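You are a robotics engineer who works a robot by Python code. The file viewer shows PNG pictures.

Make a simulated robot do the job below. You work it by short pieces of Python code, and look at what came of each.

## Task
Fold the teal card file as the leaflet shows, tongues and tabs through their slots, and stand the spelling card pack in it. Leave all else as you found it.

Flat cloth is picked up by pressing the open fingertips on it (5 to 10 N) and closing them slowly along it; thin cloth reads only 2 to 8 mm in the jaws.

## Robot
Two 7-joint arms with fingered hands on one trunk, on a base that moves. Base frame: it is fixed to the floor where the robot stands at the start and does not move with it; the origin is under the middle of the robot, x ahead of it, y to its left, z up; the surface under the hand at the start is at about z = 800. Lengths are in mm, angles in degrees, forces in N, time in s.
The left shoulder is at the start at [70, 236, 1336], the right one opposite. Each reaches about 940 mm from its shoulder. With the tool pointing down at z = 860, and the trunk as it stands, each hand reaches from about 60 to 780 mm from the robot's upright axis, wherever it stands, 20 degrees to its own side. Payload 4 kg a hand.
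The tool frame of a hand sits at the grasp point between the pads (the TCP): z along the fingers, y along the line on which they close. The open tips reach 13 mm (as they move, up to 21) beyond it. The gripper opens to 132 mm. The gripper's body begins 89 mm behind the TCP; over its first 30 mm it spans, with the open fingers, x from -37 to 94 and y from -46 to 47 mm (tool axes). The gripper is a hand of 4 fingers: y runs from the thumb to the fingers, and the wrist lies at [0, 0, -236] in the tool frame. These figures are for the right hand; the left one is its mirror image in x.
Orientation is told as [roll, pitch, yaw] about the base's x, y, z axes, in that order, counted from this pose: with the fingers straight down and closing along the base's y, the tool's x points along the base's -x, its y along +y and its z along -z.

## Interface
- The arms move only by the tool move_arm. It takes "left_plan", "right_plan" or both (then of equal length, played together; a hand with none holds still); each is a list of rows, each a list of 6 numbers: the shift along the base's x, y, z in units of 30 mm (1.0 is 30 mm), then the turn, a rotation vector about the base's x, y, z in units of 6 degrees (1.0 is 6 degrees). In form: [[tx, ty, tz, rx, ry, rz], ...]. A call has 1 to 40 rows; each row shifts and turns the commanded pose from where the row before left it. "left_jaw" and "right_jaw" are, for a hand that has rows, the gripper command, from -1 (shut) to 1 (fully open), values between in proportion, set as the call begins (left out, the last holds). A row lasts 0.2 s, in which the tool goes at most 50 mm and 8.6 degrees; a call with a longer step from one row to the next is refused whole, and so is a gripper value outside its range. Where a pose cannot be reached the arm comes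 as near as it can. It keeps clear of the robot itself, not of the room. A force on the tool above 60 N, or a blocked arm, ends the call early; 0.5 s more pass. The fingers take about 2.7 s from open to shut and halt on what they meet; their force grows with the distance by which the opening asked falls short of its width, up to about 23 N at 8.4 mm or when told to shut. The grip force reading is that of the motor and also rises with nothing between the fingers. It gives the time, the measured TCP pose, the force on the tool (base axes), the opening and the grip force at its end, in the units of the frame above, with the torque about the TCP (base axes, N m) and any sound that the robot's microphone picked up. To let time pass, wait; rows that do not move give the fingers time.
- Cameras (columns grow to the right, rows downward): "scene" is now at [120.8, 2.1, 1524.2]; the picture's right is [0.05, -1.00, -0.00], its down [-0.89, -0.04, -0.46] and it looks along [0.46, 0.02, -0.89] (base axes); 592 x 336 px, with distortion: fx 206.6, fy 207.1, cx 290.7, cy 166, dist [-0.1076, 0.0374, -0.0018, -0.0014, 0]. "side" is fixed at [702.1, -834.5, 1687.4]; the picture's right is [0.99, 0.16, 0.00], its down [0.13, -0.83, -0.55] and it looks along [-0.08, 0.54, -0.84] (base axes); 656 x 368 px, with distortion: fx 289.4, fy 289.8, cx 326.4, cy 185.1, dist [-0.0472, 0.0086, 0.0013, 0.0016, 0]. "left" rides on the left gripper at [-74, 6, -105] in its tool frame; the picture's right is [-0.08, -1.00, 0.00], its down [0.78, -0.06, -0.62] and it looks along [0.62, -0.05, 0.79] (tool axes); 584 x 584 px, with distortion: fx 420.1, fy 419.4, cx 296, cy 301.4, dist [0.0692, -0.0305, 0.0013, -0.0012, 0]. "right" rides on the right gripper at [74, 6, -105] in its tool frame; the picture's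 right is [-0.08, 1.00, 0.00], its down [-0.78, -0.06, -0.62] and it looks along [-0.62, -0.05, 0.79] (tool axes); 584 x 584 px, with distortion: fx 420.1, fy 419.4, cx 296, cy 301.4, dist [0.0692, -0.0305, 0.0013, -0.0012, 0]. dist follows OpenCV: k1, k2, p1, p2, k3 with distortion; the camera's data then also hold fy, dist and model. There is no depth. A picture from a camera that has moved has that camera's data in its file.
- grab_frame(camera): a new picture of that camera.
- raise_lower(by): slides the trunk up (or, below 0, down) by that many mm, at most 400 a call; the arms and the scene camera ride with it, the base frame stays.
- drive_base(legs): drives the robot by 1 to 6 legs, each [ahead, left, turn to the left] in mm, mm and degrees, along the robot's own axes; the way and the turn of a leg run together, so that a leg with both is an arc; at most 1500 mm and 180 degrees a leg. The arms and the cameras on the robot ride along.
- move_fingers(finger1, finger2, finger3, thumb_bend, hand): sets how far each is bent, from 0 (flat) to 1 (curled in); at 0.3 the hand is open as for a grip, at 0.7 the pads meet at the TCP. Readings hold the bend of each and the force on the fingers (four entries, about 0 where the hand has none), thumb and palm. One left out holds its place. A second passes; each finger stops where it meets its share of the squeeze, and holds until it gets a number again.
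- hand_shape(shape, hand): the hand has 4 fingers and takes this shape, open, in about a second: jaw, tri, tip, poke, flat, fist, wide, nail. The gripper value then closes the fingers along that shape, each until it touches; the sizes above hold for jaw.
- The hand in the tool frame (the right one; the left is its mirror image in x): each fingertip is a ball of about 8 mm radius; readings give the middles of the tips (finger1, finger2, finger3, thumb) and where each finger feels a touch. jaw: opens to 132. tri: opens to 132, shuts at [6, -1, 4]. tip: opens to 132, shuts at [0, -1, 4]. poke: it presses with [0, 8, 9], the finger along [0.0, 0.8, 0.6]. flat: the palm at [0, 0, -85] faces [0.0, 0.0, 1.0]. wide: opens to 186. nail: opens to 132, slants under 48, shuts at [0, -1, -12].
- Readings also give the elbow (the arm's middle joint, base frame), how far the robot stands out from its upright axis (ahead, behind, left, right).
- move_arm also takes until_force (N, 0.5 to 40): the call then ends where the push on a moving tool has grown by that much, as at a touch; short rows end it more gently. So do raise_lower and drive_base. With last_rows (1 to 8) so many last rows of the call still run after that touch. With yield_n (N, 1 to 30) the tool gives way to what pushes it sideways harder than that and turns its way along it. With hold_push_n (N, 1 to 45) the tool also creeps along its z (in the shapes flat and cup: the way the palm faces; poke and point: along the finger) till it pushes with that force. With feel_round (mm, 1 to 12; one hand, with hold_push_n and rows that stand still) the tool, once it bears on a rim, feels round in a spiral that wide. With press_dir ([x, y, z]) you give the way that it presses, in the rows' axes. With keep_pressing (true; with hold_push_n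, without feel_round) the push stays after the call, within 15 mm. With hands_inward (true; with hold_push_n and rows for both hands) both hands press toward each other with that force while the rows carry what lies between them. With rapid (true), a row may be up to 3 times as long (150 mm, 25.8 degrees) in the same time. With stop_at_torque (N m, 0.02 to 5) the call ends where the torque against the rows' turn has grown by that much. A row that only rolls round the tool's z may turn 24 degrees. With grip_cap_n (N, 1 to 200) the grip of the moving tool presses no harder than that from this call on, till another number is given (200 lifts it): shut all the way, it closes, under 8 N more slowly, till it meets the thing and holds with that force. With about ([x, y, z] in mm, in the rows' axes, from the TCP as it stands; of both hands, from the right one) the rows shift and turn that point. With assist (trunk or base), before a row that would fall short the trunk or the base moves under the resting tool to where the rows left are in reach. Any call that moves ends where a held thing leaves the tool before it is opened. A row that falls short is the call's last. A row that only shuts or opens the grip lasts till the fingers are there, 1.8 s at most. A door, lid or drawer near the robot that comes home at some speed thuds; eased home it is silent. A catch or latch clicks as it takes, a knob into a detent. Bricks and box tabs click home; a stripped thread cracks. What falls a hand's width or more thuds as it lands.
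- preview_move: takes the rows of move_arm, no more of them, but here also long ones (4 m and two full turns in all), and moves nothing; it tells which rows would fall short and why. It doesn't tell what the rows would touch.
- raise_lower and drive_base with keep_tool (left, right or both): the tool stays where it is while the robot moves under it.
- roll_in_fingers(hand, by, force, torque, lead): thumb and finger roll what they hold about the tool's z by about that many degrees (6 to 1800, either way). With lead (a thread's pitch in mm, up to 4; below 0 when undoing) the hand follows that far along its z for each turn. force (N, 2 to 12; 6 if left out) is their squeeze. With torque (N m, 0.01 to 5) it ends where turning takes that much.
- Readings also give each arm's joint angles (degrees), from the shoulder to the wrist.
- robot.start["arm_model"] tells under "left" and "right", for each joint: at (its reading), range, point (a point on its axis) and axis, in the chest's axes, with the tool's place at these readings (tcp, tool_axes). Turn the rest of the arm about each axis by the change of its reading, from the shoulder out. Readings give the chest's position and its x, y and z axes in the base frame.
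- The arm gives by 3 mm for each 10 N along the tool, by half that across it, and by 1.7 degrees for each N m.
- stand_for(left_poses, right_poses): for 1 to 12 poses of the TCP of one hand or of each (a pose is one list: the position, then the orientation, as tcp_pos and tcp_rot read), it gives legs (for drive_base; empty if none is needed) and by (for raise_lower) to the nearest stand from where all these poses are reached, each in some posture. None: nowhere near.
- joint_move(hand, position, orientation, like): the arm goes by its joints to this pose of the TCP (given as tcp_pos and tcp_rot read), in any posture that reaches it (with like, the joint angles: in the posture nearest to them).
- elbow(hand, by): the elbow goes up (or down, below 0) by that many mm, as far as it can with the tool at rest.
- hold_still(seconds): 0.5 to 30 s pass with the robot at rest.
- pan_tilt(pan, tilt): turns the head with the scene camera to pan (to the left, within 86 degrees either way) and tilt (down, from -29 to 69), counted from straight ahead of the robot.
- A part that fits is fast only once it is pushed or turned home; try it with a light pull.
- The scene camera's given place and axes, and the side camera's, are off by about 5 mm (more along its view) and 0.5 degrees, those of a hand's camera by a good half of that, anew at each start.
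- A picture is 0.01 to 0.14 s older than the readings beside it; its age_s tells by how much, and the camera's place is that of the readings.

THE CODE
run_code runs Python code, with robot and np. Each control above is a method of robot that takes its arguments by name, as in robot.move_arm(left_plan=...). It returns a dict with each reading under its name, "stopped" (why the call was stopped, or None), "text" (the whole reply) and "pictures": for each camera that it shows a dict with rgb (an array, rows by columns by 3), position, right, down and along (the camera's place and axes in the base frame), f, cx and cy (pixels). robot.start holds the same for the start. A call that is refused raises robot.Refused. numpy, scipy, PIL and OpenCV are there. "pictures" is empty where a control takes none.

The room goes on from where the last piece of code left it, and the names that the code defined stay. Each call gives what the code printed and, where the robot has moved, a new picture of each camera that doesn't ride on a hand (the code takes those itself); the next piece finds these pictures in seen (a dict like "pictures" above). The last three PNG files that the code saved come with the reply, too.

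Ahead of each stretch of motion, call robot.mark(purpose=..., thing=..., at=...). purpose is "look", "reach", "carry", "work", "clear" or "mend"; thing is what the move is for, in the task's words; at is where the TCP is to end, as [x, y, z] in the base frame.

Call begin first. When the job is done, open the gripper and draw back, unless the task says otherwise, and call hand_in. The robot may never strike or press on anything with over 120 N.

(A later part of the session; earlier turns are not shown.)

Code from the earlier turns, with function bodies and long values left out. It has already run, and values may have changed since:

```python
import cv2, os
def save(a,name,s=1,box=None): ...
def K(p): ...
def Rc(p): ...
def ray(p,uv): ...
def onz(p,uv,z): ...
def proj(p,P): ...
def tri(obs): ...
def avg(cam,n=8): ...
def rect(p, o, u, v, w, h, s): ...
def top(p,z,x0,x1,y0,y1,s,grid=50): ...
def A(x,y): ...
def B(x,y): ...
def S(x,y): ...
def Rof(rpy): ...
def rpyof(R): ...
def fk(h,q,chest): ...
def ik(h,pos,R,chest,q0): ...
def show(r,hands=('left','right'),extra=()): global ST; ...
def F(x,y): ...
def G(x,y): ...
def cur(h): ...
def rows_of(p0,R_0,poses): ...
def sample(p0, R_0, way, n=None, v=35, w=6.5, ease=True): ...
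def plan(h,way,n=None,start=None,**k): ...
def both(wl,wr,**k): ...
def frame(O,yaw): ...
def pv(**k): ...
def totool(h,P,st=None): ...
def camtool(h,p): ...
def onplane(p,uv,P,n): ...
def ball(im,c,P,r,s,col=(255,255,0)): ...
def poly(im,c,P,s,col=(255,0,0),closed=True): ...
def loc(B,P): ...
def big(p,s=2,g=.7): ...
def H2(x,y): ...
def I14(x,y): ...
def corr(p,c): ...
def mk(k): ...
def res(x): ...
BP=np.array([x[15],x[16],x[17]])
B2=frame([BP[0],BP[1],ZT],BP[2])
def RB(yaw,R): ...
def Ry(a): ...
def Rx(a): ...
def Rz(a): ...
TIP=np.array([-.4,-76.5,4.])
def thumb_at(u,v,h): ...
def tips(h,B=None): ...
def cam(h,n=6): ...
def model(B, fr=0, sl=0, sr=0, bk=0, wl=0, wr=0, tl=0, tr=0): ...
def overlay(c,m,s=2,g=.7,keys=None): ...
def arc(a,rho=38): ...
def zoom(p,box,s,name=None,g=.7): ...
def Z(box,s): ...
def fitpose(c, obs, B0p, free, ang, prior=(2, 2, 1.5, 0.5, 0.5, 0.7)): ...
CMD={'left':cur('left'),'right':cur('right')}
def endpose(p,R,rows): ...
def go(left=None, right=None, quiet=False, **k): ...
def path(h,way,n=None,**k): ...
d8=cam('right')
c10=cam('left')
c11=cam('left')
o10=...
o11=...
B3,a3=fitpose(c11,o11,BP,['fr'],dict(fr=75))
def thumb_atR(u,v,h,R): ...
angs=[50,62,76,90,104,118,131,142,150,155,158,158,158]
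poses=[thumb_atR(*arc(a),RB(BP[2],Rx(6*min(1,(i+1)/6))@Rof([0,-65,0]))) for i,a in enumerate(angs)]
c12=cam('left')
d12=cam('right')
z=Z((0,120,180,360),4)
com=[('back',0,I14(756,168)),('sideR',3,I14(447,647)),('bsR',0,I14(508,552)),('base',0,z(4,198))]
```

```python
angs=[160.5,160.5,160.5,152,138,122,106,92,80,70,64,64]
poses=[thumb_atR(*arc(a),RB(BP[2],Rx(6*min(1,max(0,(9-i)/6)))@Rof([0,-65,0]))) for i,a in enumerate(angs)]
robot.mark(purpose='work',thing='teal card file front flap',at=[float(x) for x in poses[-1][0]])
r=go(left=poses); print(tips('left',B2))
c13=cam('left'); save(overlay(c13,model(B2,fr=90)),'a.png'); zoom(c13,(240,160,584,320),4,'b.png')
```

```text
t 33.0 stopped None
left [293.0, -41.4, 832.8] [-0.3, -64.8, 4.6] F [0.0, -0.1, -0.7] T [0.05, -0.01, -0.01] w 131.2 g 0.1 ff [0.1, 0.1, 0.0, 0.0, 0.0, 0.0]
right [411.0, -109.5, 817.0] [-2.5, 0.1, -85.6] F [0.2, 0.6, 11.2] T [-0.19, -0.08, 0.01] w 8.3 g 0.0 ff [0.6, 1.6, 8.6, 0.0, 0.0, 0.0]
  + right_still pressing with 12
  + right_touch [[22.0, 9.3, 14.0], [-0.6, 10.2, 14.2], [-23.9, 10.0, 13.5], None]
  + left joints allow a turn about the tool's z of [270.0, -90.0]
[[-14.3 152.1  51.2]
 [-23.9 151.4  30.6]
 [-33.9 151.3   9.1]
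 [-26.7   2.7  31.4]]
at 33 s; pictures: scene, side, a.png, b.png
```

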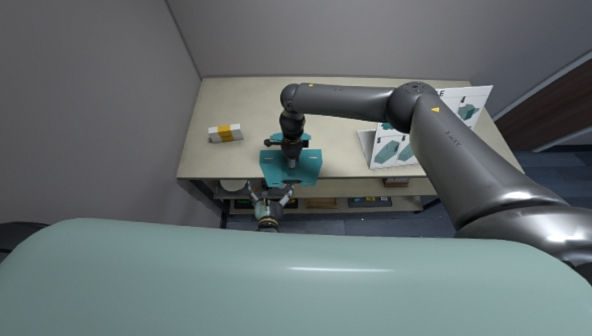

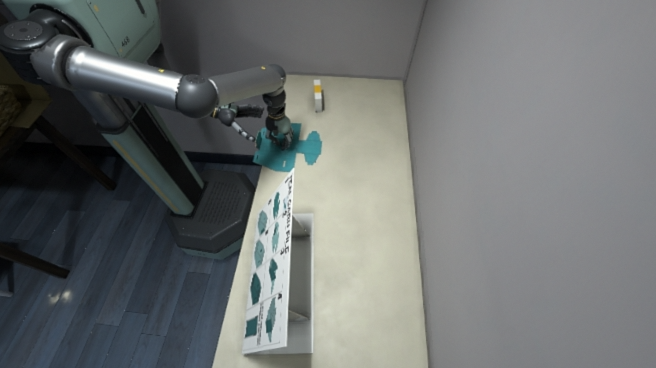

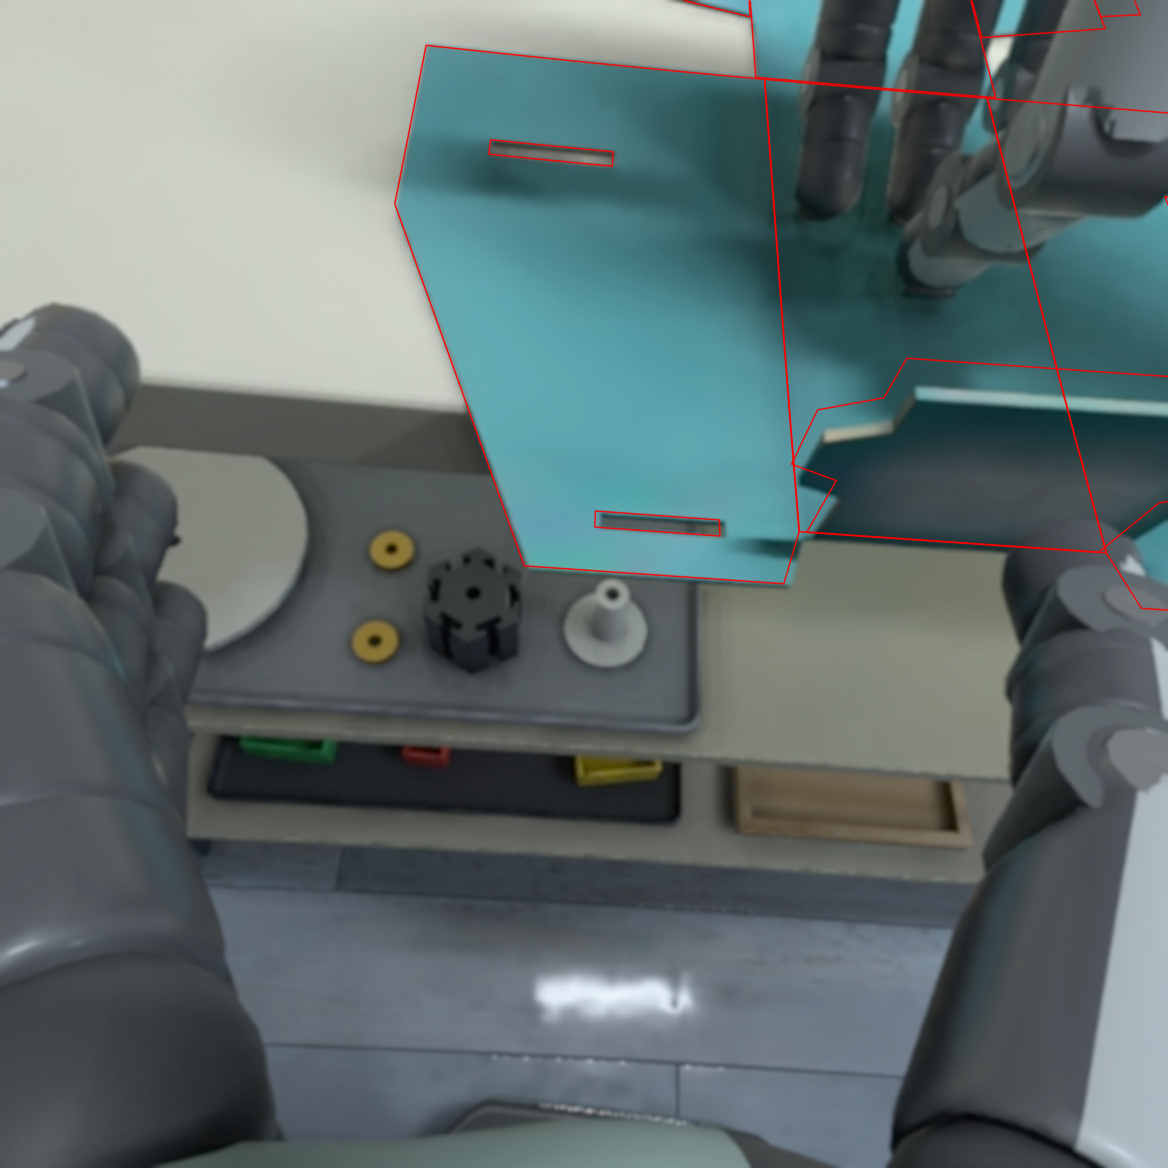

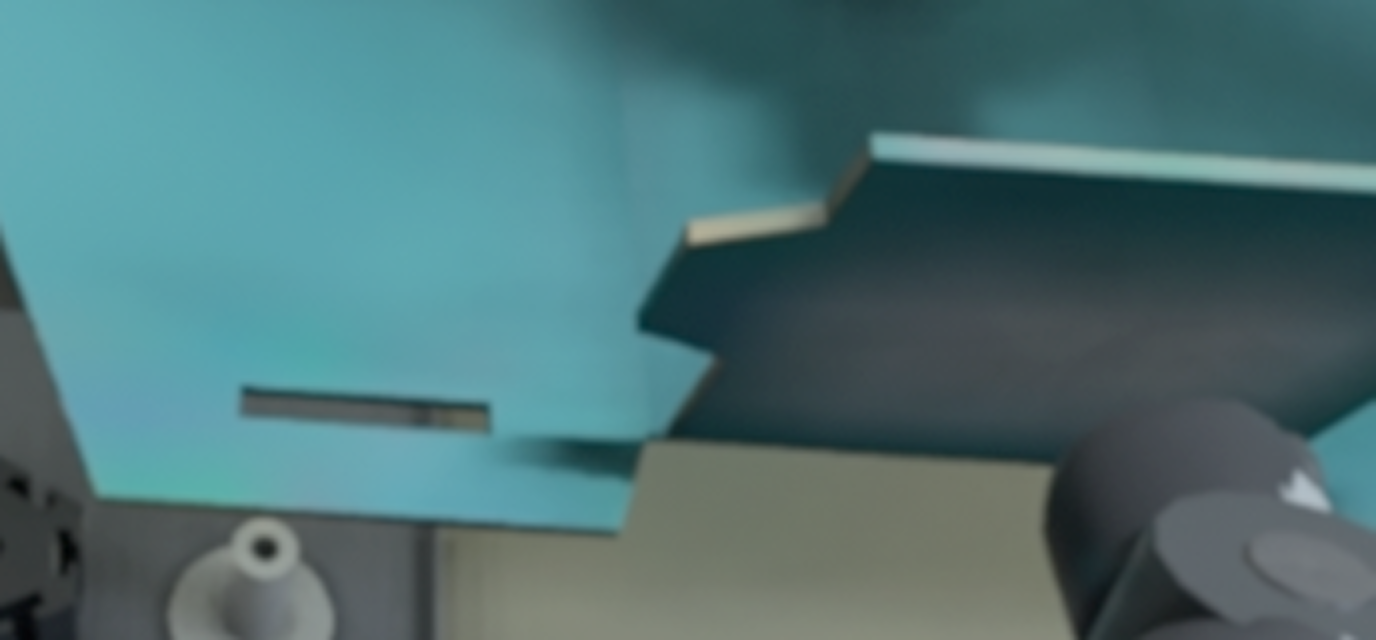

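```python
z=Z((240,160,584,320),4)
o13=[('front',5,z(871,145)),('front',4,z(827,210)),('front',3,z(687,236)),('front',2,z(638,322)),('sideL',1,z(620,533)),('sideL',2,z(97,496)),('fsL',2,z(241,388)),('fsL',0,z(491,436)),('sideL',3,H2(395,205)),('sideL',4,H2(426,46)),('wingL',0,H2(750,16))]
B3,a3=fitpose(c13,o13,BP,['fr'],dict(fr=85))
# triangulate in the blank's own frame
def inB(c,B):
    O=B(0,0,0); Rb=np.array([B(1,0,0)-O,B(0,1,0)-O,B(0,0,1)-O]); q=dict(c); q['position']=Rb@(c['position']-O)
    for k in ('right','down','along'): q[k]=Rb@c[k]
    return q
cb=inB(c13,B3)
print('slot top face corners',onz(cb,[z(241,386),z(490,405),z(491,436),z(239,415)],1.45))
print('tongue',onplane(cb,[z(687,236),z(638,322)],[0,40,0],[0,1,0]),'top',onplane(cb,[z(871,132),z(871,158)],[0,30.4,0],[0,1,0]),'root',onz(cb,[z(668,438),z(1040,464)],.7))
```

```text
pose d [-0.3 -1.   0.2 -0.1 -0.1  0.3] {'fr': 83.1} res [1.1 0.5 1.6 1.1 0.6 0.7 0.4 0.5 0.5 0.1 0.2]
slot top face corners [[ 1.2 74.3  1.4]
 [ 0.9 48.6  1.4]
 [-2.8 48.6  1.4]
 [-2.3 74.4  1.4]]
tongue [[-4.5 40.  37.1]
 [-3.5 40.  23.5]] top [[-4.4 30.4 50.6]
 [-6.4 30.4 50. ]] root [[-1.2 30.   0.7]
 [-1.5 -8.5  0.7]]
at 33 s; pictures: none, as the robot has not moved
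```

```python
angs=[72,86,102,118,134,148,158,165,169,169,169]
poses=[thumb_atR(*arc(a),RB(BP[2],Rx(7.5*min(1,(i+1)/6))@Rof([0,-65,0]))) for i,a in enumerate(angs)]
robot.mark(purpose='work',thing='teal card file front flap',at=[float(x) for x in poses[-1][0]])
r=go(left=poses); print(tips('left',B2))
d14=cam('right')
save(np.hstack([zoom(d12,(0,120,180,360),4),zoom(d14,(0,120,180,360),4)]),'b.png')
```

```text
t 35.3 stopped None
left [352.6, -38.4, 829.4] [16.1, -63.9, -10.2] F [-0.4, 0.4, 0.8] T [-0.07, 0.0, 0.01] w 131.9 g 0.0 ff [0.0, 0.0, 0.0, 0.0, 0.6, 0.0]
right [411.5, -109.4, 817.1] [-2.6, 0.3, -85.7] F [1.0, 0.2, 12.1] T [-0.08, -0.13, 0.01] w 8.1 g 0.1 ff [0.1, 8.0, 3.3, 0.0, 0.0, 0.0]
  + left_mean force [-0.5, -0.2, 0.54]
  + left_touch [None, None, None, [5.5, -81.9, 9.3]]
  + right_mean force [1.67, -0.19, 10.97]
  + right_still pressing with 12
  + right_touch [None, [-1.1, 9.7, 13.9], [-24.5, 9.9, 13.9], None]
  + left joints allow a turn about the tool's z of [260.0, -80.0]
[[ 45.3 147.6  56.9]
 [ 35.7 149.4  36.4]
 [ 25.7 152.1  15.1]
 [ 34.    0.8  18.3]]
at 35 s; pictures: scene, side, b.png
```

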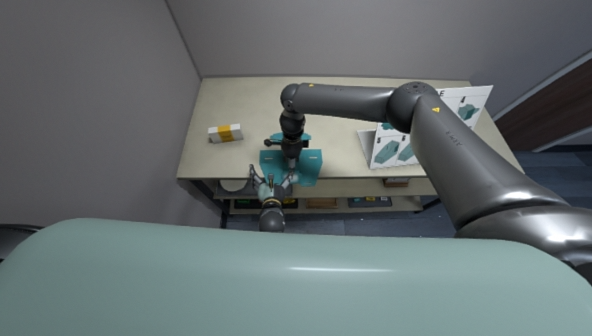

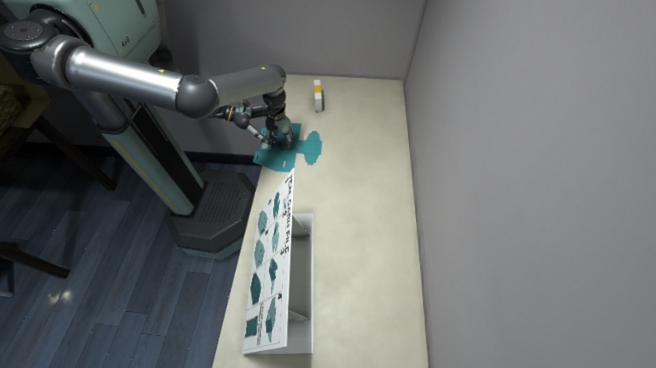

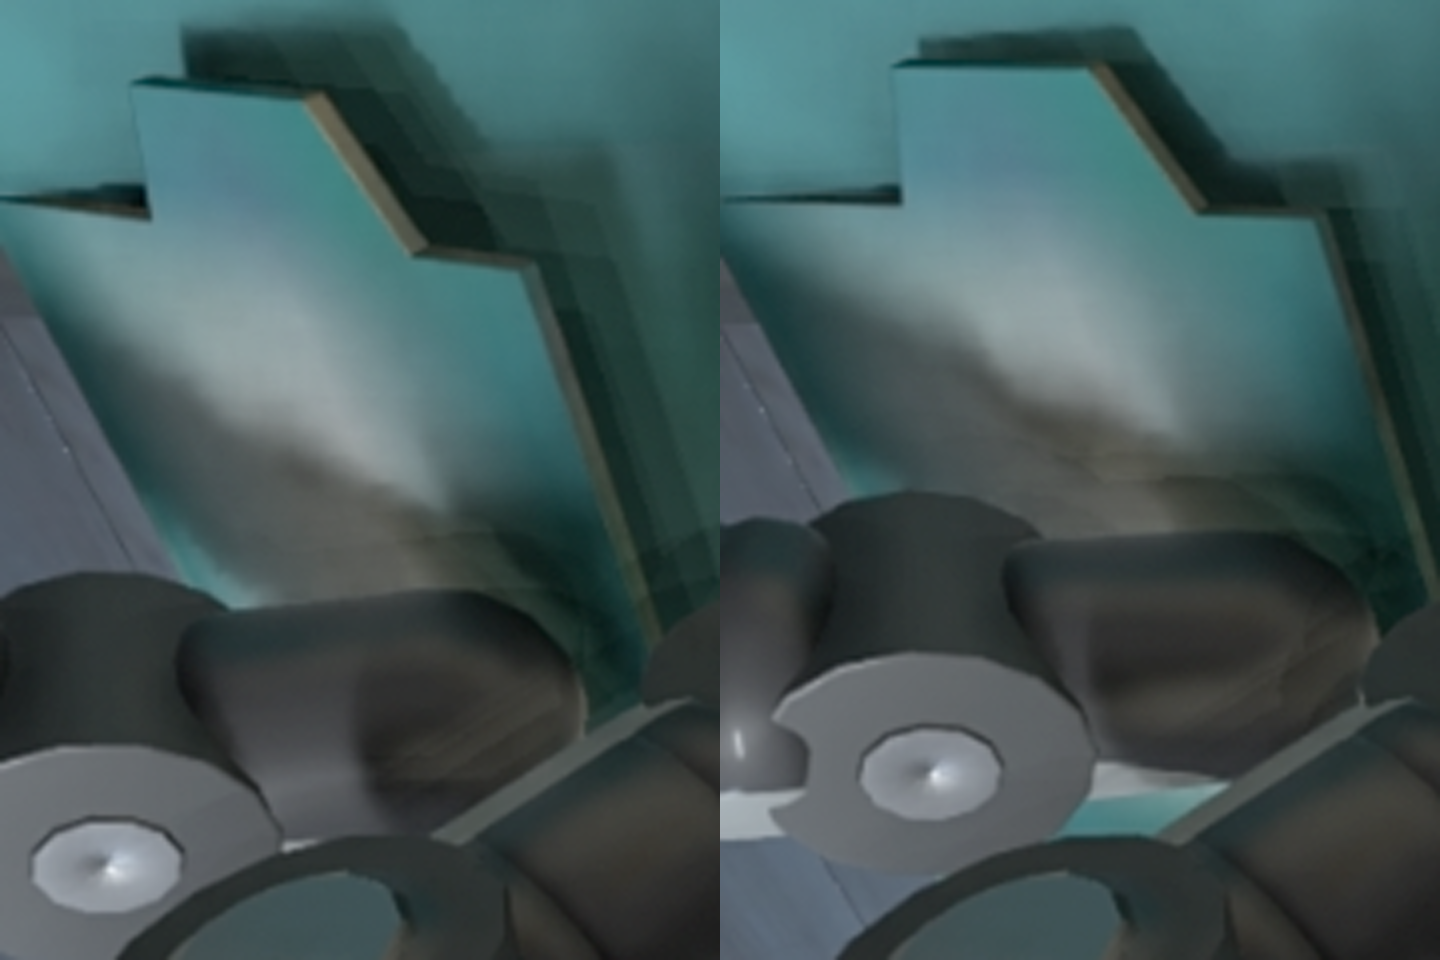

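```python
z=Z((0,120,180,360),4)
com=com[:3]
fitpose(d8,[('front',2,z(53,112)),('front',3,z(158,151)),('front',4,z(261,325)),('front',5,z(335,359))]+com,BP,['fr'],dict(fr=140))
fitpose(d12,[('front',2,z(141,80)),('front',3,z(314,95)),('front',4,z(419,252)),('front',5,z(527,266))]+com,BP,['fr'],dict(fr=155))
fitpose(d14,[('front',2,z(901-720,63)),('front',3,z(1097-720,64)),('front',4,z(1203-720,210)),('front',5,z(1319-720,215))]+com,BP,['fr'],dict(fr=165));
```

```text
pose d [-1.5  1.4 -0.5 -0.1 -0.6  0.1] {'fr': 142.1} res [0.5 0.6 0.3 0.4 0.2 0.8 0.5]
pose d [-0.8  0.8 -0.1 -0.  -0.9  0.3] {'fr': 158.9} res [0.3 0.4 0.3 0.4 0.5 1.  0.2]
pose d [ 0.4  2.2  0.3  0.3 -1.5  0.5] {'fr': 168.9} res [0.3 0.3 0.4 0.5 0.7 0.8 0.2]
at 35 s; pictures: none, as the robot has not moved
```

```python
angs=[171,171,171,162,148,131,114,98,84,72,64,64]
poses=[thumb_atR(*arc(a),RB(BP[2],Rx(7.5*min(1,max(0,(9-i)/6)))@Rof([0,-65,0]))) for i,a in enumerate(angs)]
robot.mark(purpose='work',thing='teal card file front flap',at=[float(x) for x in poses[-1][0]])
r=go(left=poses); print(tips('left',B2))
c15=cam('left'); save(overlay(c15,model(B2,fr=90)),'a.png'); zoom(c15,(240,160,584,320),4,'b.png')
```

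```text
t 37.9 stopped None
left [293.0, -40.8, 832.7] [-0.9, -65.1, 5.2] F [-0.2, 0.4, 0.2] T [0.02, 0.0, 0.02] w 131.9 g 0.0 ff [0.0, 0.0, 0.0, 0.1, 0.0, 0.1]
right [411.2, -109.4, 817.1] [-2.5, 0.2, -85.7] F [1.7, -1.0, 11.5] T [-0.2, -0.16, 0.0] w 8.2 g 0.1 ff [0.4, 2.3, 8.6, 0.0, 0.0, 0.0]
  + right_still pressing with 12
  + right_touch [None, [-0.9, 10.3, 13.2], [-23.8, 9.9, 13.7], None]
  + left joints allow a turn about the tool's z of [270.0, -90.0]
[[-14.5 152.8  50.8]
 [-23.9 152.   30.2]
 [-33.8 151.8   8.7]
 [-25.6   2.3  31.4]]
at 38 s; pictures: scene, side, a.png, b.png
```

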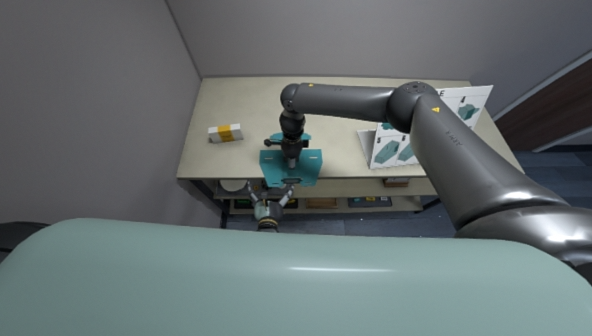

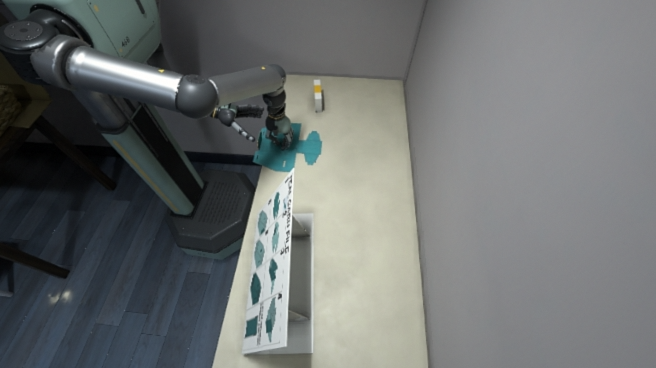

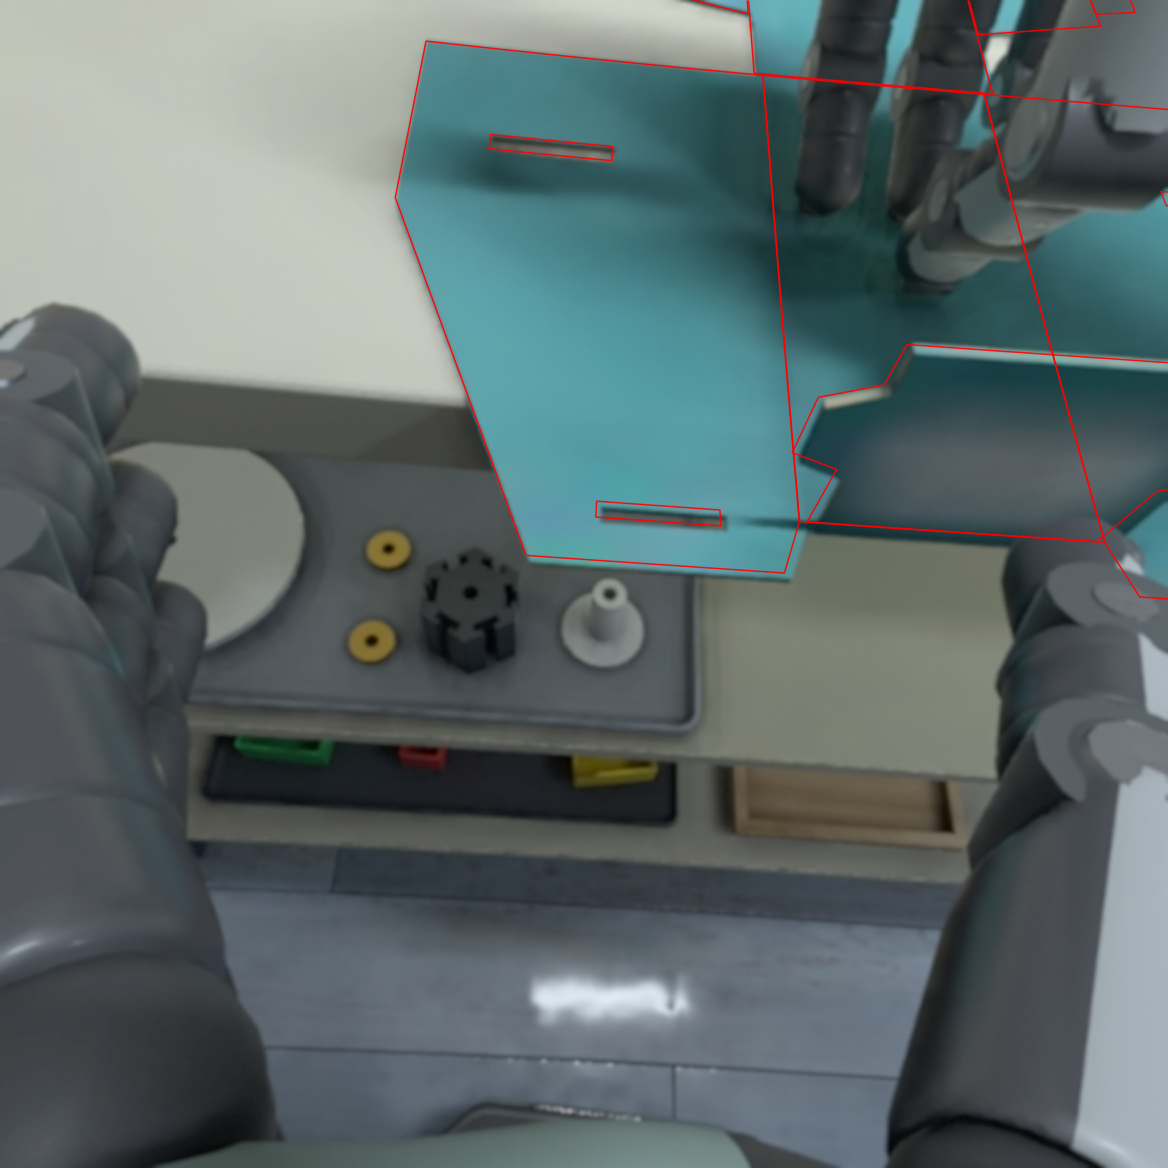

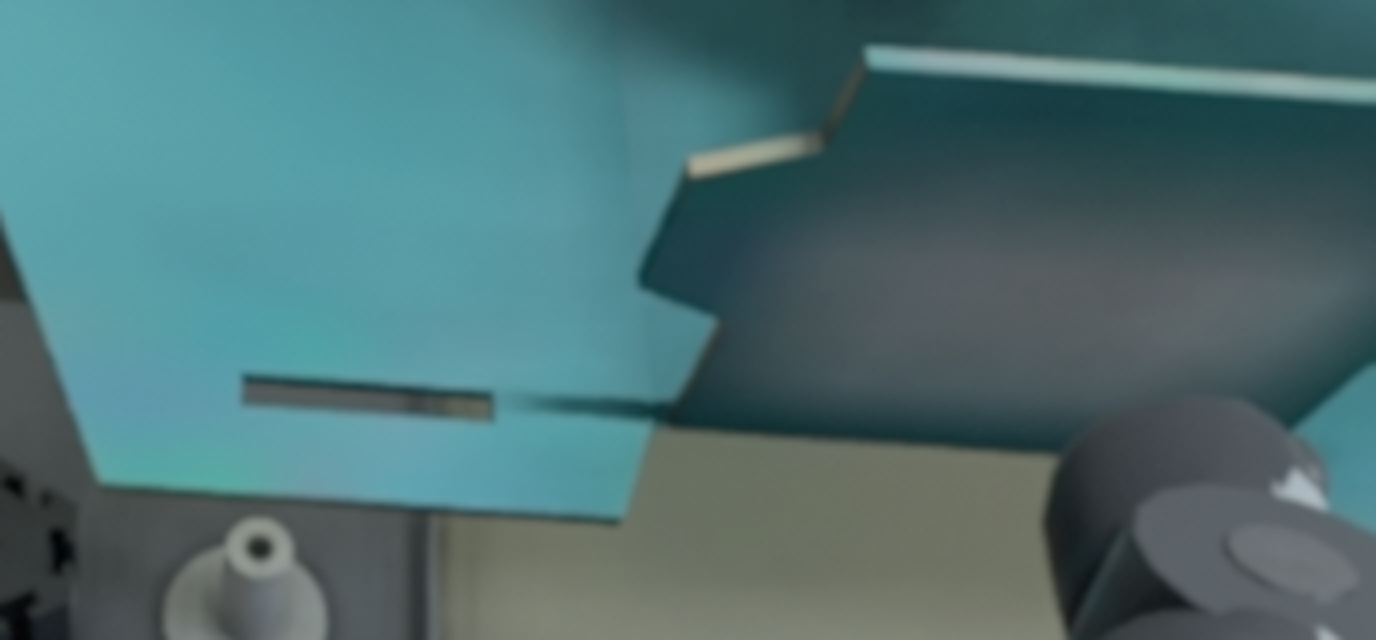

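```python
z=Z((240,160,584,320),4)
o15=[('front',5,z(865,57)),('front',4,z(823,140)),('front',3,z(687,169)),('front',2,z(639,276)),('sideL',1,z(620,521)),('sideL',2,z(100,485)),('fsL',2,z(243,376)),('fsL',0,z(494,424)),('sideL',3,H2(395,199)),('sideL',4,H2(426,42)),('wingL',0,H2(750,13))]
B3,a3=fitpose(c15,o15,BP,['fr'],dict(fr=89))
def chain(J):
    J=np.array(J,float); d=np.diff(J,axis=0); return np.linalg.norm(d,axis=1),np.arctan2(d[:,0],d[:,1])
FO=[(37,-87),(55,-42),(70,-14.5),(74,5)]; FC=[(37,-87),(42,-39),(27,-8.5),(11,5.3)]
TO=[(37,-86),(57,-42),(71.4,-13.6),(76,4)]; TC=[(37,-86),(48,-39),(25.4,-12.7),(13.2,3.2)]
def digit(y,thumb=False):
    (L0,a0),(L1,a1)=(chain(TO),chain(TC)) if thumb else (chain(FO),chain(FC)); b=np.array((TO if thumb else FO)[0],float)
    def J(t):
        L=L0+(L1-L0)*t;a=a0+(a1-a0)*t; return np.vstack([b,b+np.cumsum(np.c_[L*np.sin(a),L*np.cos(a)],0)])
    ts=np.linspace(-.3,1.3,81); ys=np.array([J(t)[-1,0] for t in ts]); return J(np.interp(-y,-ys,ts))
def handpts(p,R,w,h='left',n=8):
    # sphere centres and radii per digit; w is the opening
    out=[]; sx=-1 if h=='left' else 1
    for x,th in ((23*sx,0),(0,0),(-23*sx,0),(0,1)):
        J=digit(w/2+(10 if th else 8),th); J3=np.c_[np.full(4,x),J[:,0]*(-1 if th else 1),J[:,1]]
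        P=np.vstack([np.linspace(J3[i],J3[i+1],n) for i in range(3)]); rr=np.r_[np.linspace(11.5,11.5,n),np.linspace(11.5,10.3,n),np.linspace(10.3,9,n)]
        out.append((p+P@R.T,rr))
    return out
def dpoly(P,poly3):
    Q=np.array(poly3); n=np.cross(Q[1]-Q[0],Q[2]-Q[0]); n/=np.linalg.norm(n); e1=(Q[1]-Q[0])/np.linalg.norm(Q[1]-Q[0]); e2=np.cross(n,e1)
    q=np.c_[(Q-Q[0])@e1,(Q-Q[0])@e2].astype(np.float32); D=P-Q[0]
    s=np.array([cv2.pointPolygonTest(q,(float(a),float(b)),True) for a,b in zip(D@e1,D@e2)])
    return np.hypot(D@n,np.minimum(s,0)),s
ID=lambda u,v,h:np.array([u,v,h],float)
def sideangle(hp,n):
    ds=[0,1,2] if n=='L' else [3]
    P=np.vstack([hp[i][0] for i in ds]); rr=np.concatenate([hp[i][1] for i in ds])
    for a in range(100,-1,-1):
        d,s=dpoly(P,model(ID,sl=a,sr=a)['side'+n]); k=np.argmin(d-rr)
        if d[k]-rr[k]<.7: return a,'digit%d seg%.1f'%(k//24,(k%24)/8),'edge' if s[k]<0 else 'face %.0f'%s[k]
    return 0,'',''
def Lpose(u,h,slant,roll,v=0):
    R=Rx(roll)@Rof([0,slant-90,0]); t=R@np.array([0,-1,4.]); return np.array([u,v,h])-t,R
for u,h,sl,ro,w in [(1,-36,25,-8,132),(1,-20,25,-8,132),(1,-5,25,-8,132),(1,10,25,-7,132),(3,22,25,-6,120),(8,32,27,-5,120),(25,36,30,-5,120),(45,38,30,-5,120),(50,40,30,-5,120),(50,40,30,-5,100),(50,40,30,-3,80),(50,42,30,0,66)]:
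    p,R=Lpose(u,h,sl,ro); hp=handpts(p,R,w)
    print((u,h,sl,ro,w),sideangle(hp,'L'),sideangle(hp,'R'),'low',hp[2][0][-1],'up',hp[0][0][-1],'tongue',round(min((dpoly(q,model(ID,fr=90)['front'])[0]-r_).min() for q,r_ in hp),1))
```

```text
pose d [-1.4 -1.1  0.2 -0.  -0.3  0.2] {'fr': 90.8} res [1.  0.2 1.1 0.8 0.4 0.2 0.4 0.8 1.  0.2 0.1]
(1, -36, 25, -8, 132) (0, '', '') (0, '', '') low [ -7.8  71.3 -67.5] up [ 11.6  77.1 -26.2] tongue 31.6
(1, -20, 25, -8, 132) (23, 'digit0 seg1.4', 'edge') (12, 'digit0 seg1.8', 'edge') low [ -7.8  71.3 -51.5] up [ 11.6  77.1 -10.2] tongue 26.4
(1, -5, 25, -8, 132) (43, 'digit0 seg1.4', 'edge') (35, 'digit0 seg1.8', 'edge') low [ -7.8  71.3 -36.5] up [11.6 77.1  4.8] tongue 22.6
(1, 10, 25, -7, 132) (57, 'digit0 seg1.4', 'edge') (49, 'digit0 seg1.8', 'edge') low [ -7.8  71.8 -20.2] up [11.6 76.9 21.1] tongue 22.0
(3, 22, 25, -6, 120) (68, 'digit0 seg1.4', 'edge') (63, 'digit0 seg1.6', 'edge') low [-3.6 66.3 -7.4] up [15.9 70.6 34.1] tongue 16.8
(8, 32, 27, -5, 120) (67, 'digit0 seg1.5', 'edge') (71, 'digit0 seg1.5', 'edge') low [ 0.7 66.8  4. ] up [21.5 70.4 44.8] tongue 16.2
(25, 36, 30, -5, 120) (77, 'digit1 seg0.9', 'edge') (78, 'digit0 seg1.1', 'edge') low [16.5 66.9  8.4] up [39.5 70.3 48.1] tongue 12.4
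(45, 38, 30, -5, 120) (81, 'digit1 seg0.6', 'edge') (82, 'digit0 seg0.8', 'edge') low [36.5 66.9 10.4] up [59.5 70.3 50.1] tongue 4.4
(50, 40, 30, -5, 120) (83, 'digit2 seg0.5', 'edge') (83, 'digit0 seg0.8', 'edge') low [41.5 66.9 12.4] up [64.5 70.3 52.1] tongue 3.1
(50, 40, 30, -5, 100) (85, 'digit2 seg0.5', 'edge') (84, 'digit0 seg0.8', 'edge') low [44.  56.8 11.9] up [67.  60.2 51.5] tongue 1.2
(50, 40, 30, -3, 80) (87, 'digit2 seg0.5', 'edge') (85, 'digit0 seg0.8', 'edge') low [45.3 47.7 13.7] up [68.3 49.8 53.4] tongue -0.7
(50, 42, 30, 0, 66) (89, 'digit0 seg2.9', 'face 28') (89, 'digit0 seg2.9', 'face 38') low [45.4 42.  18.1] up [68.4 42.  57.9] tongue -0.5
at 38 s; pictures: none, as the robot has not moved
```

```python
mf=model(ID,fr=90,sl=90,sr=90)
for sl in (30,40,50):
  for u in (20,28,36):
    for h in (38,44):
        p,R=Lpose(u,h,sl,0); hp=handpts(p,R,66); ho=handpts(p,R,132)
        tg=min((dpoly(q,mf['front'])[0]-r_).min() for q,r_ in hp)
        mg=dpoly(np.array([hp[i][0][-1] for i in range(3)]),mf['sideL'])[1]
        camp=p+R@np.array([-74,6,-105])
        print(sl,u,h,'tongue %.1f'%tg,'margins',mg,'low %.1f'%(ho[2][0][-1][2]-9),'open angles',sideangle(ho,'L'),sideangle(ho,'R'),'cam',camp)
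```

```text
30 20 38 tongue -1.9 margins [21.3 33.3 13.4] low 8.6 open angles (73, 'digit1 seg1.1', 'edge') (73, 'digit0 seg1.1', 'edge') cam [-37.4   7.  156.6]
30 20 44 tongue -2.0 margins [15.7 30.  19.4] low 14.6 open angles (69, 'digit1 seg1.4', 'edge') (69, 'digit0 seg1.4', 'edge') cam [-37.4   7.  162.6]
30 28 38 tongue -1.4 margins [24.2 33.3 13.4] low 8.6 open angles (76, 'digit1 seg0.9', 'edge') (76, 'digit0 seg0.9', 'edge') cam [-29.4   7.  156.6]
30 28 44 tongue -1.4 margins [18.7 33.  19.4] low 14.6 open angles (72, 'digit1 seg1.2', 'edge') (72, 'digit0 seg1.2', 'edge') cam [-29.4   7.  162.6]
30 36 38 tongue -1.7 margins [27.2 33.3 13.4] low 8.6 open angles (78, 'digit1 seg0.8', 'edge') (79, 'digit0 seg0.8', 'edge') cam [-21.4   7.  156.6]
30 36 44 tongue -1.6 margins [21.6 35.9 19.4] low 14.6 open angles (76, 'digit2 seg0.8', 'edge') (75, 'digit0 seg1.1', 'edge') cam [-21.4   7.  162.6]
40 20 38 tongue -2.9 margins [25.4 32.1 14.5] low 10.7 open angles (71, 'digit1 seg1.2', 'edge') (71, 'digit0 seg1.2', 'edge') cam [-15.9   7.  164.8]
40 20 44 tongue -3.0 margins [19.8 30.8 20.5] low 16.7 open angles (67, 'digit1 seg1.5', 'edge') (68, 'digit0 seg1.5', 'edge') cam [-15.9   7.  170.8]
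40 28 38 tongue -1.2 margins [28.4 32.1 14.5] low 10.7 open angles (74, 'digit1 seg1.1', 'edge') (74, 'digit0 seg1.1', 'edge') cam [ -7.9   7.  164.8]
40 28 44 tongue -1.2 margins [22.8 33.7 20.5] low 16.7 open angles (73, 'digit2 seg1.1', 'edge') (71, 'digit0 seg1.4', 'edge') cam [ -7.9   7.  170.8]
40 36 38 tongue -1.5 margins [31.3 32.1 14.5] low 10.7 open angles (78, 'digit2 seg0.8', 'edge') (77, 'digit0 seg0.9', 'edge') cam [  0.1   7.  164.8]
40 36 44 tongue -0.4 margins [25.7 36.7 20.5] low 16.7 open angles (77, 'digit2 seg0.9', 'edge') (73, 'digit0 seg1.2', 'edge') cam [  0.1   7.  170.8]
50 20 38 tongue -4.0 margins [29.7 31.2 16.4] low 13.4 open angles (70, 'digit1 seg1.4', 'edge') (70, 'digit0 seg1.4', 'edge') cam [  6.6   7.  169.1]
50 20 44 tongue -4.0 margins [24.1 31.4 20.1] low 19.4 open angles (67, 'digit2 seg1.4', 'edge') (67, 'digit0 seg1.6', 'edge') cam [  6.6   7.  175.1]
50 28 38 tongue -1.3 margins [32.6 31.2 16.4] low 13.4 open angles (75, 'digit2 seg0.9', 'edge') (73, 'digit0 seg1.2', 'edge') cam [ 14.6   7.  169.1]
50 28 44 tongue -0.8 margins [27.  34.3 22.4] low 19.4 open angles (71, 'digit2 seg1.2', 'edge') (70, 'digit0 seg1.5', 'edge') cam [ 14.6   7.  175.1]
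50 36 38 tongue -0.4 margins [35.5 31.2 16.4] low 13.4 open angles (77, 'digit2 seg0.9', 'edge') (76, 'digit0 seg1.1', 'edge') cam [ 22.6   7.  169.1]
50 36 44 tongue 1.9 margins [29.9 37.2 22.4] low 19.4 open angles (74, 'digit2 seg1.1', 'edge') (73, 'digit0 seg1.4', 'edge') cam [ 22.6   7.  175.1]
at 38 s; pictures: none, as the robot has not moved
```

```python
def Lw(u,h,slant,roll,v=0,B=None):
    B=B or B2
    p,R=Lpose(u,h,slant,roll,v); return B(*p),RB(BP[2],R)
way=[Lw(-38,8,25,-3,45),Lw(-36,-28,25,-7,8),Lw(-20,-37,25,-8),Lw(1,-36,25,-8)]
ps=path('left',way,v=20)
up=sample(*ps[-1],[Lw(1,-5,25,-8),Lw(2,19,25,-5)],v=7)
m0=model(B2,fr=90)
print(min(min((dpoly(q,m0[k])[0]-r_).min() for q,r_ in handpts(p,R,132) for k in ('front','sideL','sideR','base')) for p,R in ps))
print(pv(left_plan=rows_of(*CMD['left'],ps+up)))
robot.mark(purpose='reach',thing='teal card file sides',at=[float(x) for x in ps[-1][0]])
r=go(left=ps); print(tips('left',B2))
c16=cam('left'); save(overlay(c16,model(B2,fr=90)),'a.png')
```

```text
1.9696275420600866
['every row is in reach']
t 40.1 stopped None
left [323.5, -117.4, 767.4] [-19.0, -63.8, 21.8] F [0.2, -0.1, 0.4] T [-0.03, -0.04, 0.02] w 131.9 g 0.1 ff [0.0, 0.1, 0.1, 0.0, 0.0, 0.0]
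right [410.7, -109.5, 816.9] [-2.5, 0.3, -85.7] F [1.9, 0.2, 11.0] T [-0.1, -0.12, 0.0] w 8.4 g 0.1 ff [1.1, 3.0, 6.9, 0.0, 0.1, 0.0]
  + right_still pressing with 12
  + right_touch [[21.2, 10.4, 14.1], [-1.7, 9.7, 14.7], [-24.2, 9.8, 14.2], None]
  + left joints allow a turn about the tool's z of [290.0, -40.0]
[[  9.8  76.  -24.9]
 [  0.3  72.3 -45.2]
 [ -9.6  69.1 -66.5]
 [ -0.7 -75.9 -23.5]]
at 40 s; pictures: scene, side, a.png
```

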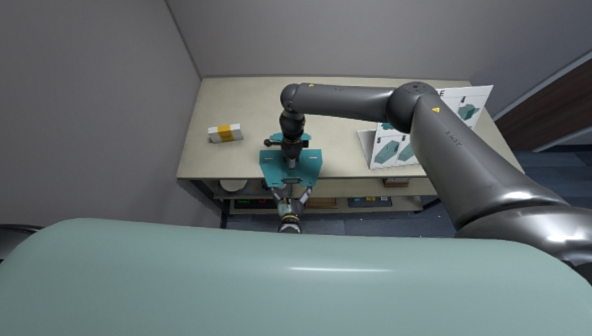

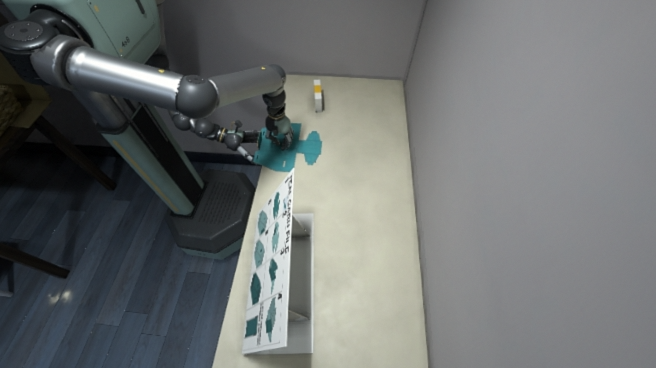

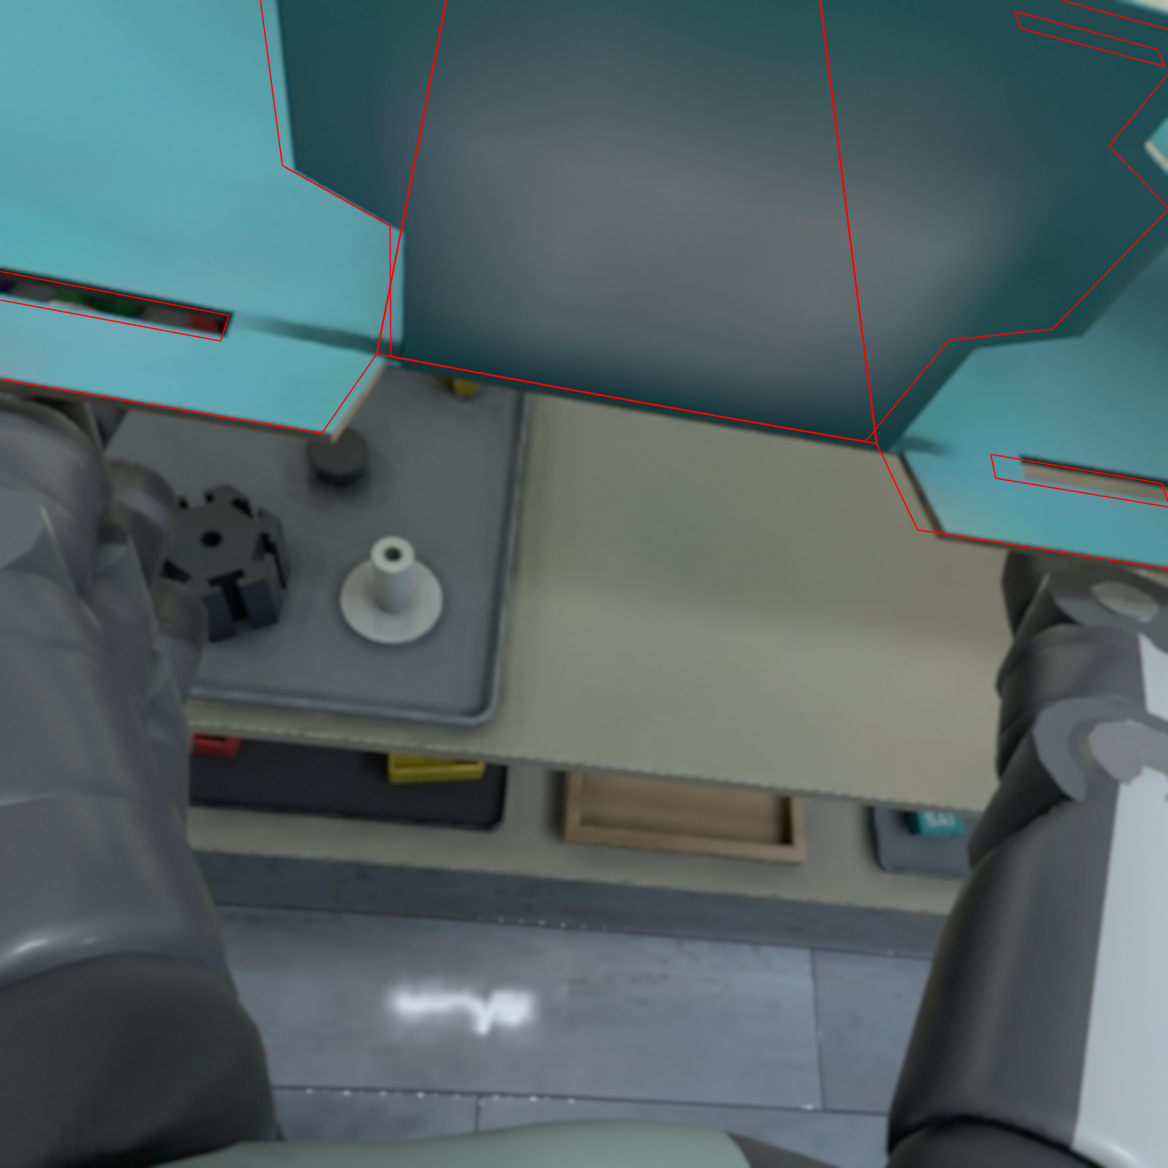

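```python
robot.mark(purpose='work',thing='teal card file sides',at=[float(x) for x in up[-1][0]])
r=go(left=up); print(tips('left',B2))
c17=cam('left'); d17=cam('right'); save(overlay(c17,model(B2,fr=90,sl=60,sr=58)),'a.png'); save(overlay(d17,model(B2,fr=90,sl=60,sr=58)),'b.png',.7)
```

```text
t 42.6 stopped None
left [326.5, -116.2, 821.5] [-12.6, -64.5, 15.8] F [-1.2, 0.1, -1.9] T [0.03, -0.06, -0.01] w 131.5 g 0.0 ff [1.4, 0.0, 0.1, 0.1, 1.5, 0.1]
right [410.9, -109.9, 817.1] [-2.5, 0.0, -85.7] F [1.5, -1.6, 10.5] T [-0.19, -0.14, 0.07] w 8.3 g 0.0 ff [0.6, 0.4, 9.4, 0.1, 0.1, 0.0]
  + left_touch [[-22.9, 60.7, -24.4], None, None, [-7.2, -64.9, -15.4]]
  + right_still pressing with 12
  + right_touch [[22.8, 10.4, 14.1], [0.1, 10.0, 14.2], [-23.5, 9.5, 14.0], None]
  + left joints allow a turn about the tool's z of [270.0, -40.0]
[[ 13.3  77.   32.3]
 [  3.7  73.7  12.6]
 [ -6.2  71.7  -8.8]
 [  1.8 -75.4  26.4]]
at 43 s; pictures: scene, side, a.png, b.png
```

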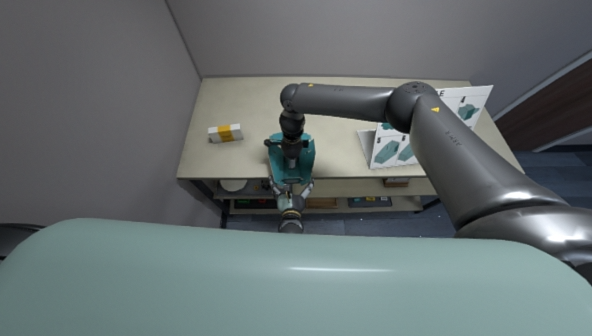

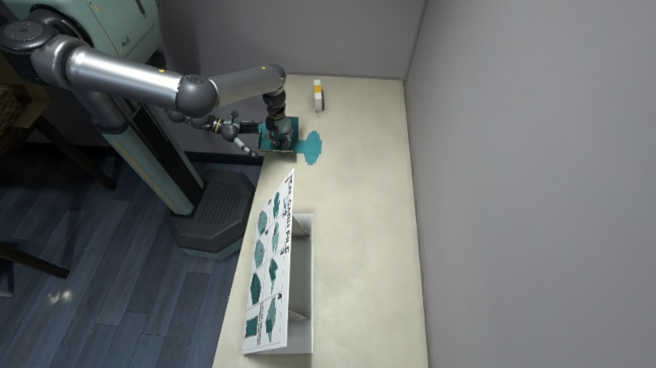

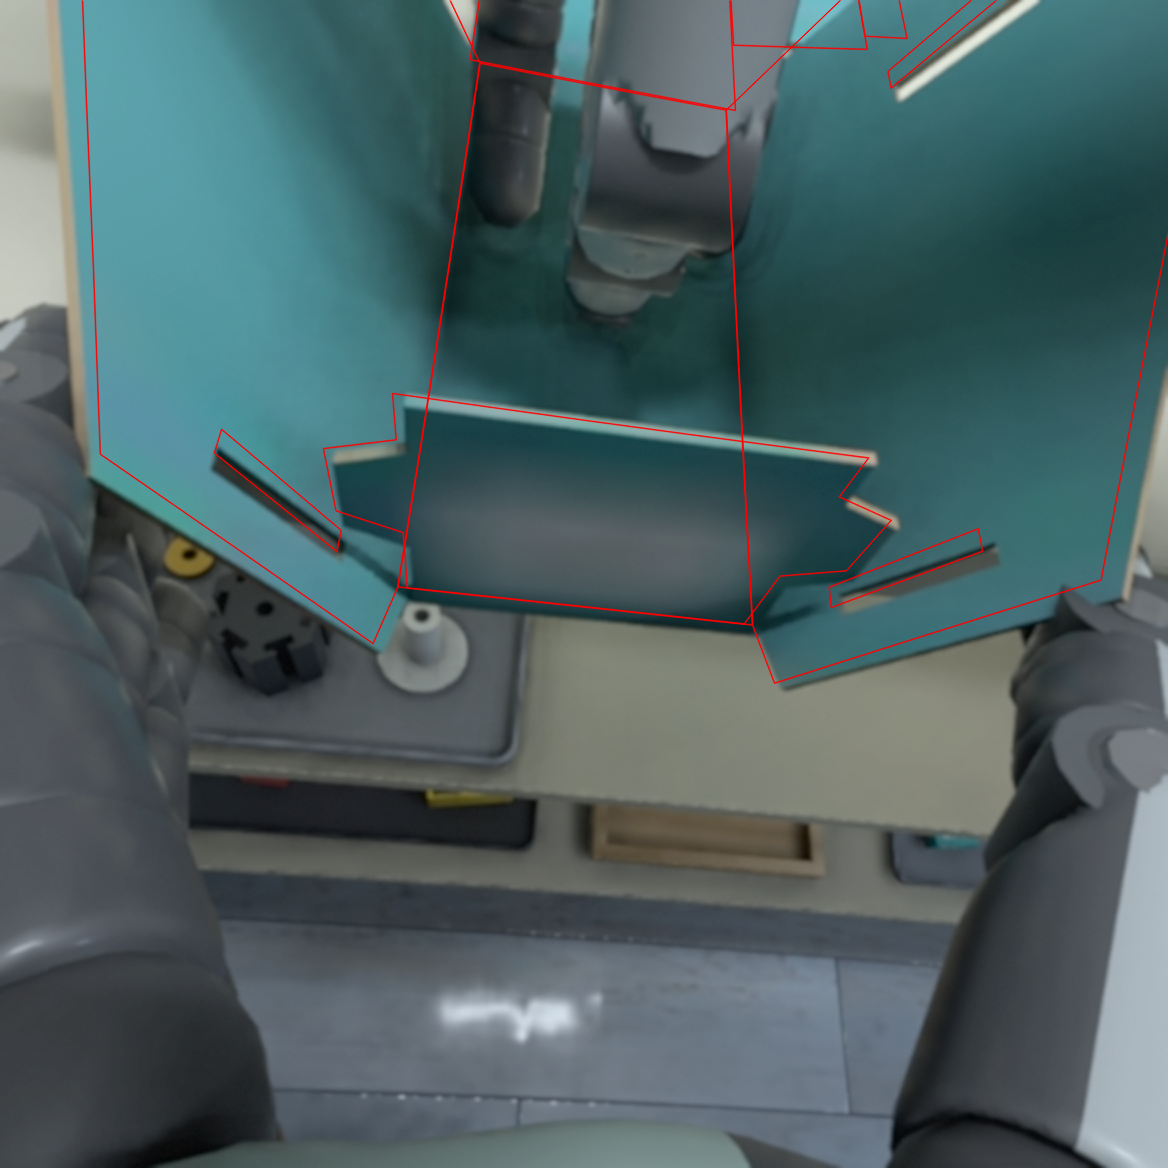

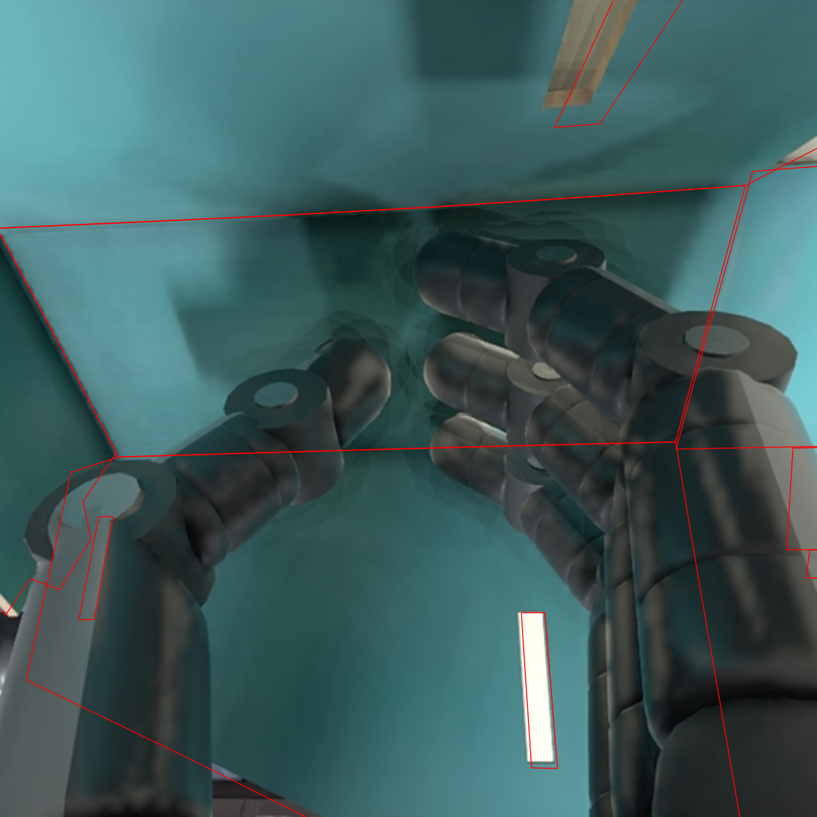

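```python
ps=path('left',[Lw(8,30,28,-2),Lw(20,37,32,-.5),Lw(32,42,35,0)],v=5,w=2)
print(len(ps))
robot.mark(purpose='work',thing='teal card file sides',at=[float(x) for x in ps[-1][0]])
r=go(left=ps,until_force=7); print(tips('left',B2))
c18=cam('left'); d18=cam('right'); save(overlay(c18,model(B2,fr=90,sl=73,sr=72)),'a.png'); save(overlay(d18,model(B2,fr=90,sl=73,sr=72)),'b.png',.7)
```

```text
11
t 45.1 stopped None
left [356.7, -114.7, 844.9] [-0.4, -54.9, 4.8] F [-2.9, -1.3, 1.4] T [0.03, 0.02, 0.04] w 131.6 g 0.1 ff [0.2, 1.5, 0.1, 0.0, 1.1, 0.0]
right [411.1, -109.7, 817.0] [-2.5, 0.2, -85.5] F [0.1, -0.5, 11.7] T [-0.17, -0.13, -0.03] w 8.1 g 0.2 ff [1.6, 3.5, 6.6, 0.0, 0.0, 0.0]
  + left_touch [None, [0.6, 58.3, -26.7], None, [1.9, -55.4, -27.4]]
  + right_still pressing with 12
  + right_touch [[22.3, 9.7, 13.2], [-0.6, 10.5, 13.6], [-24.4, 9.8, 13.8], None]
  + left joints allow a turn about the tool's z of [260.0, 0.0]
[[ 47.1  73.2  59.5]
 [ 33.4  73.4  41.8]
 [ 19.9  73.3  22.3]
 [ 31.5 -75.4  42.5]]
at 45 s; pictures: scene, side, a.png, b.png
```

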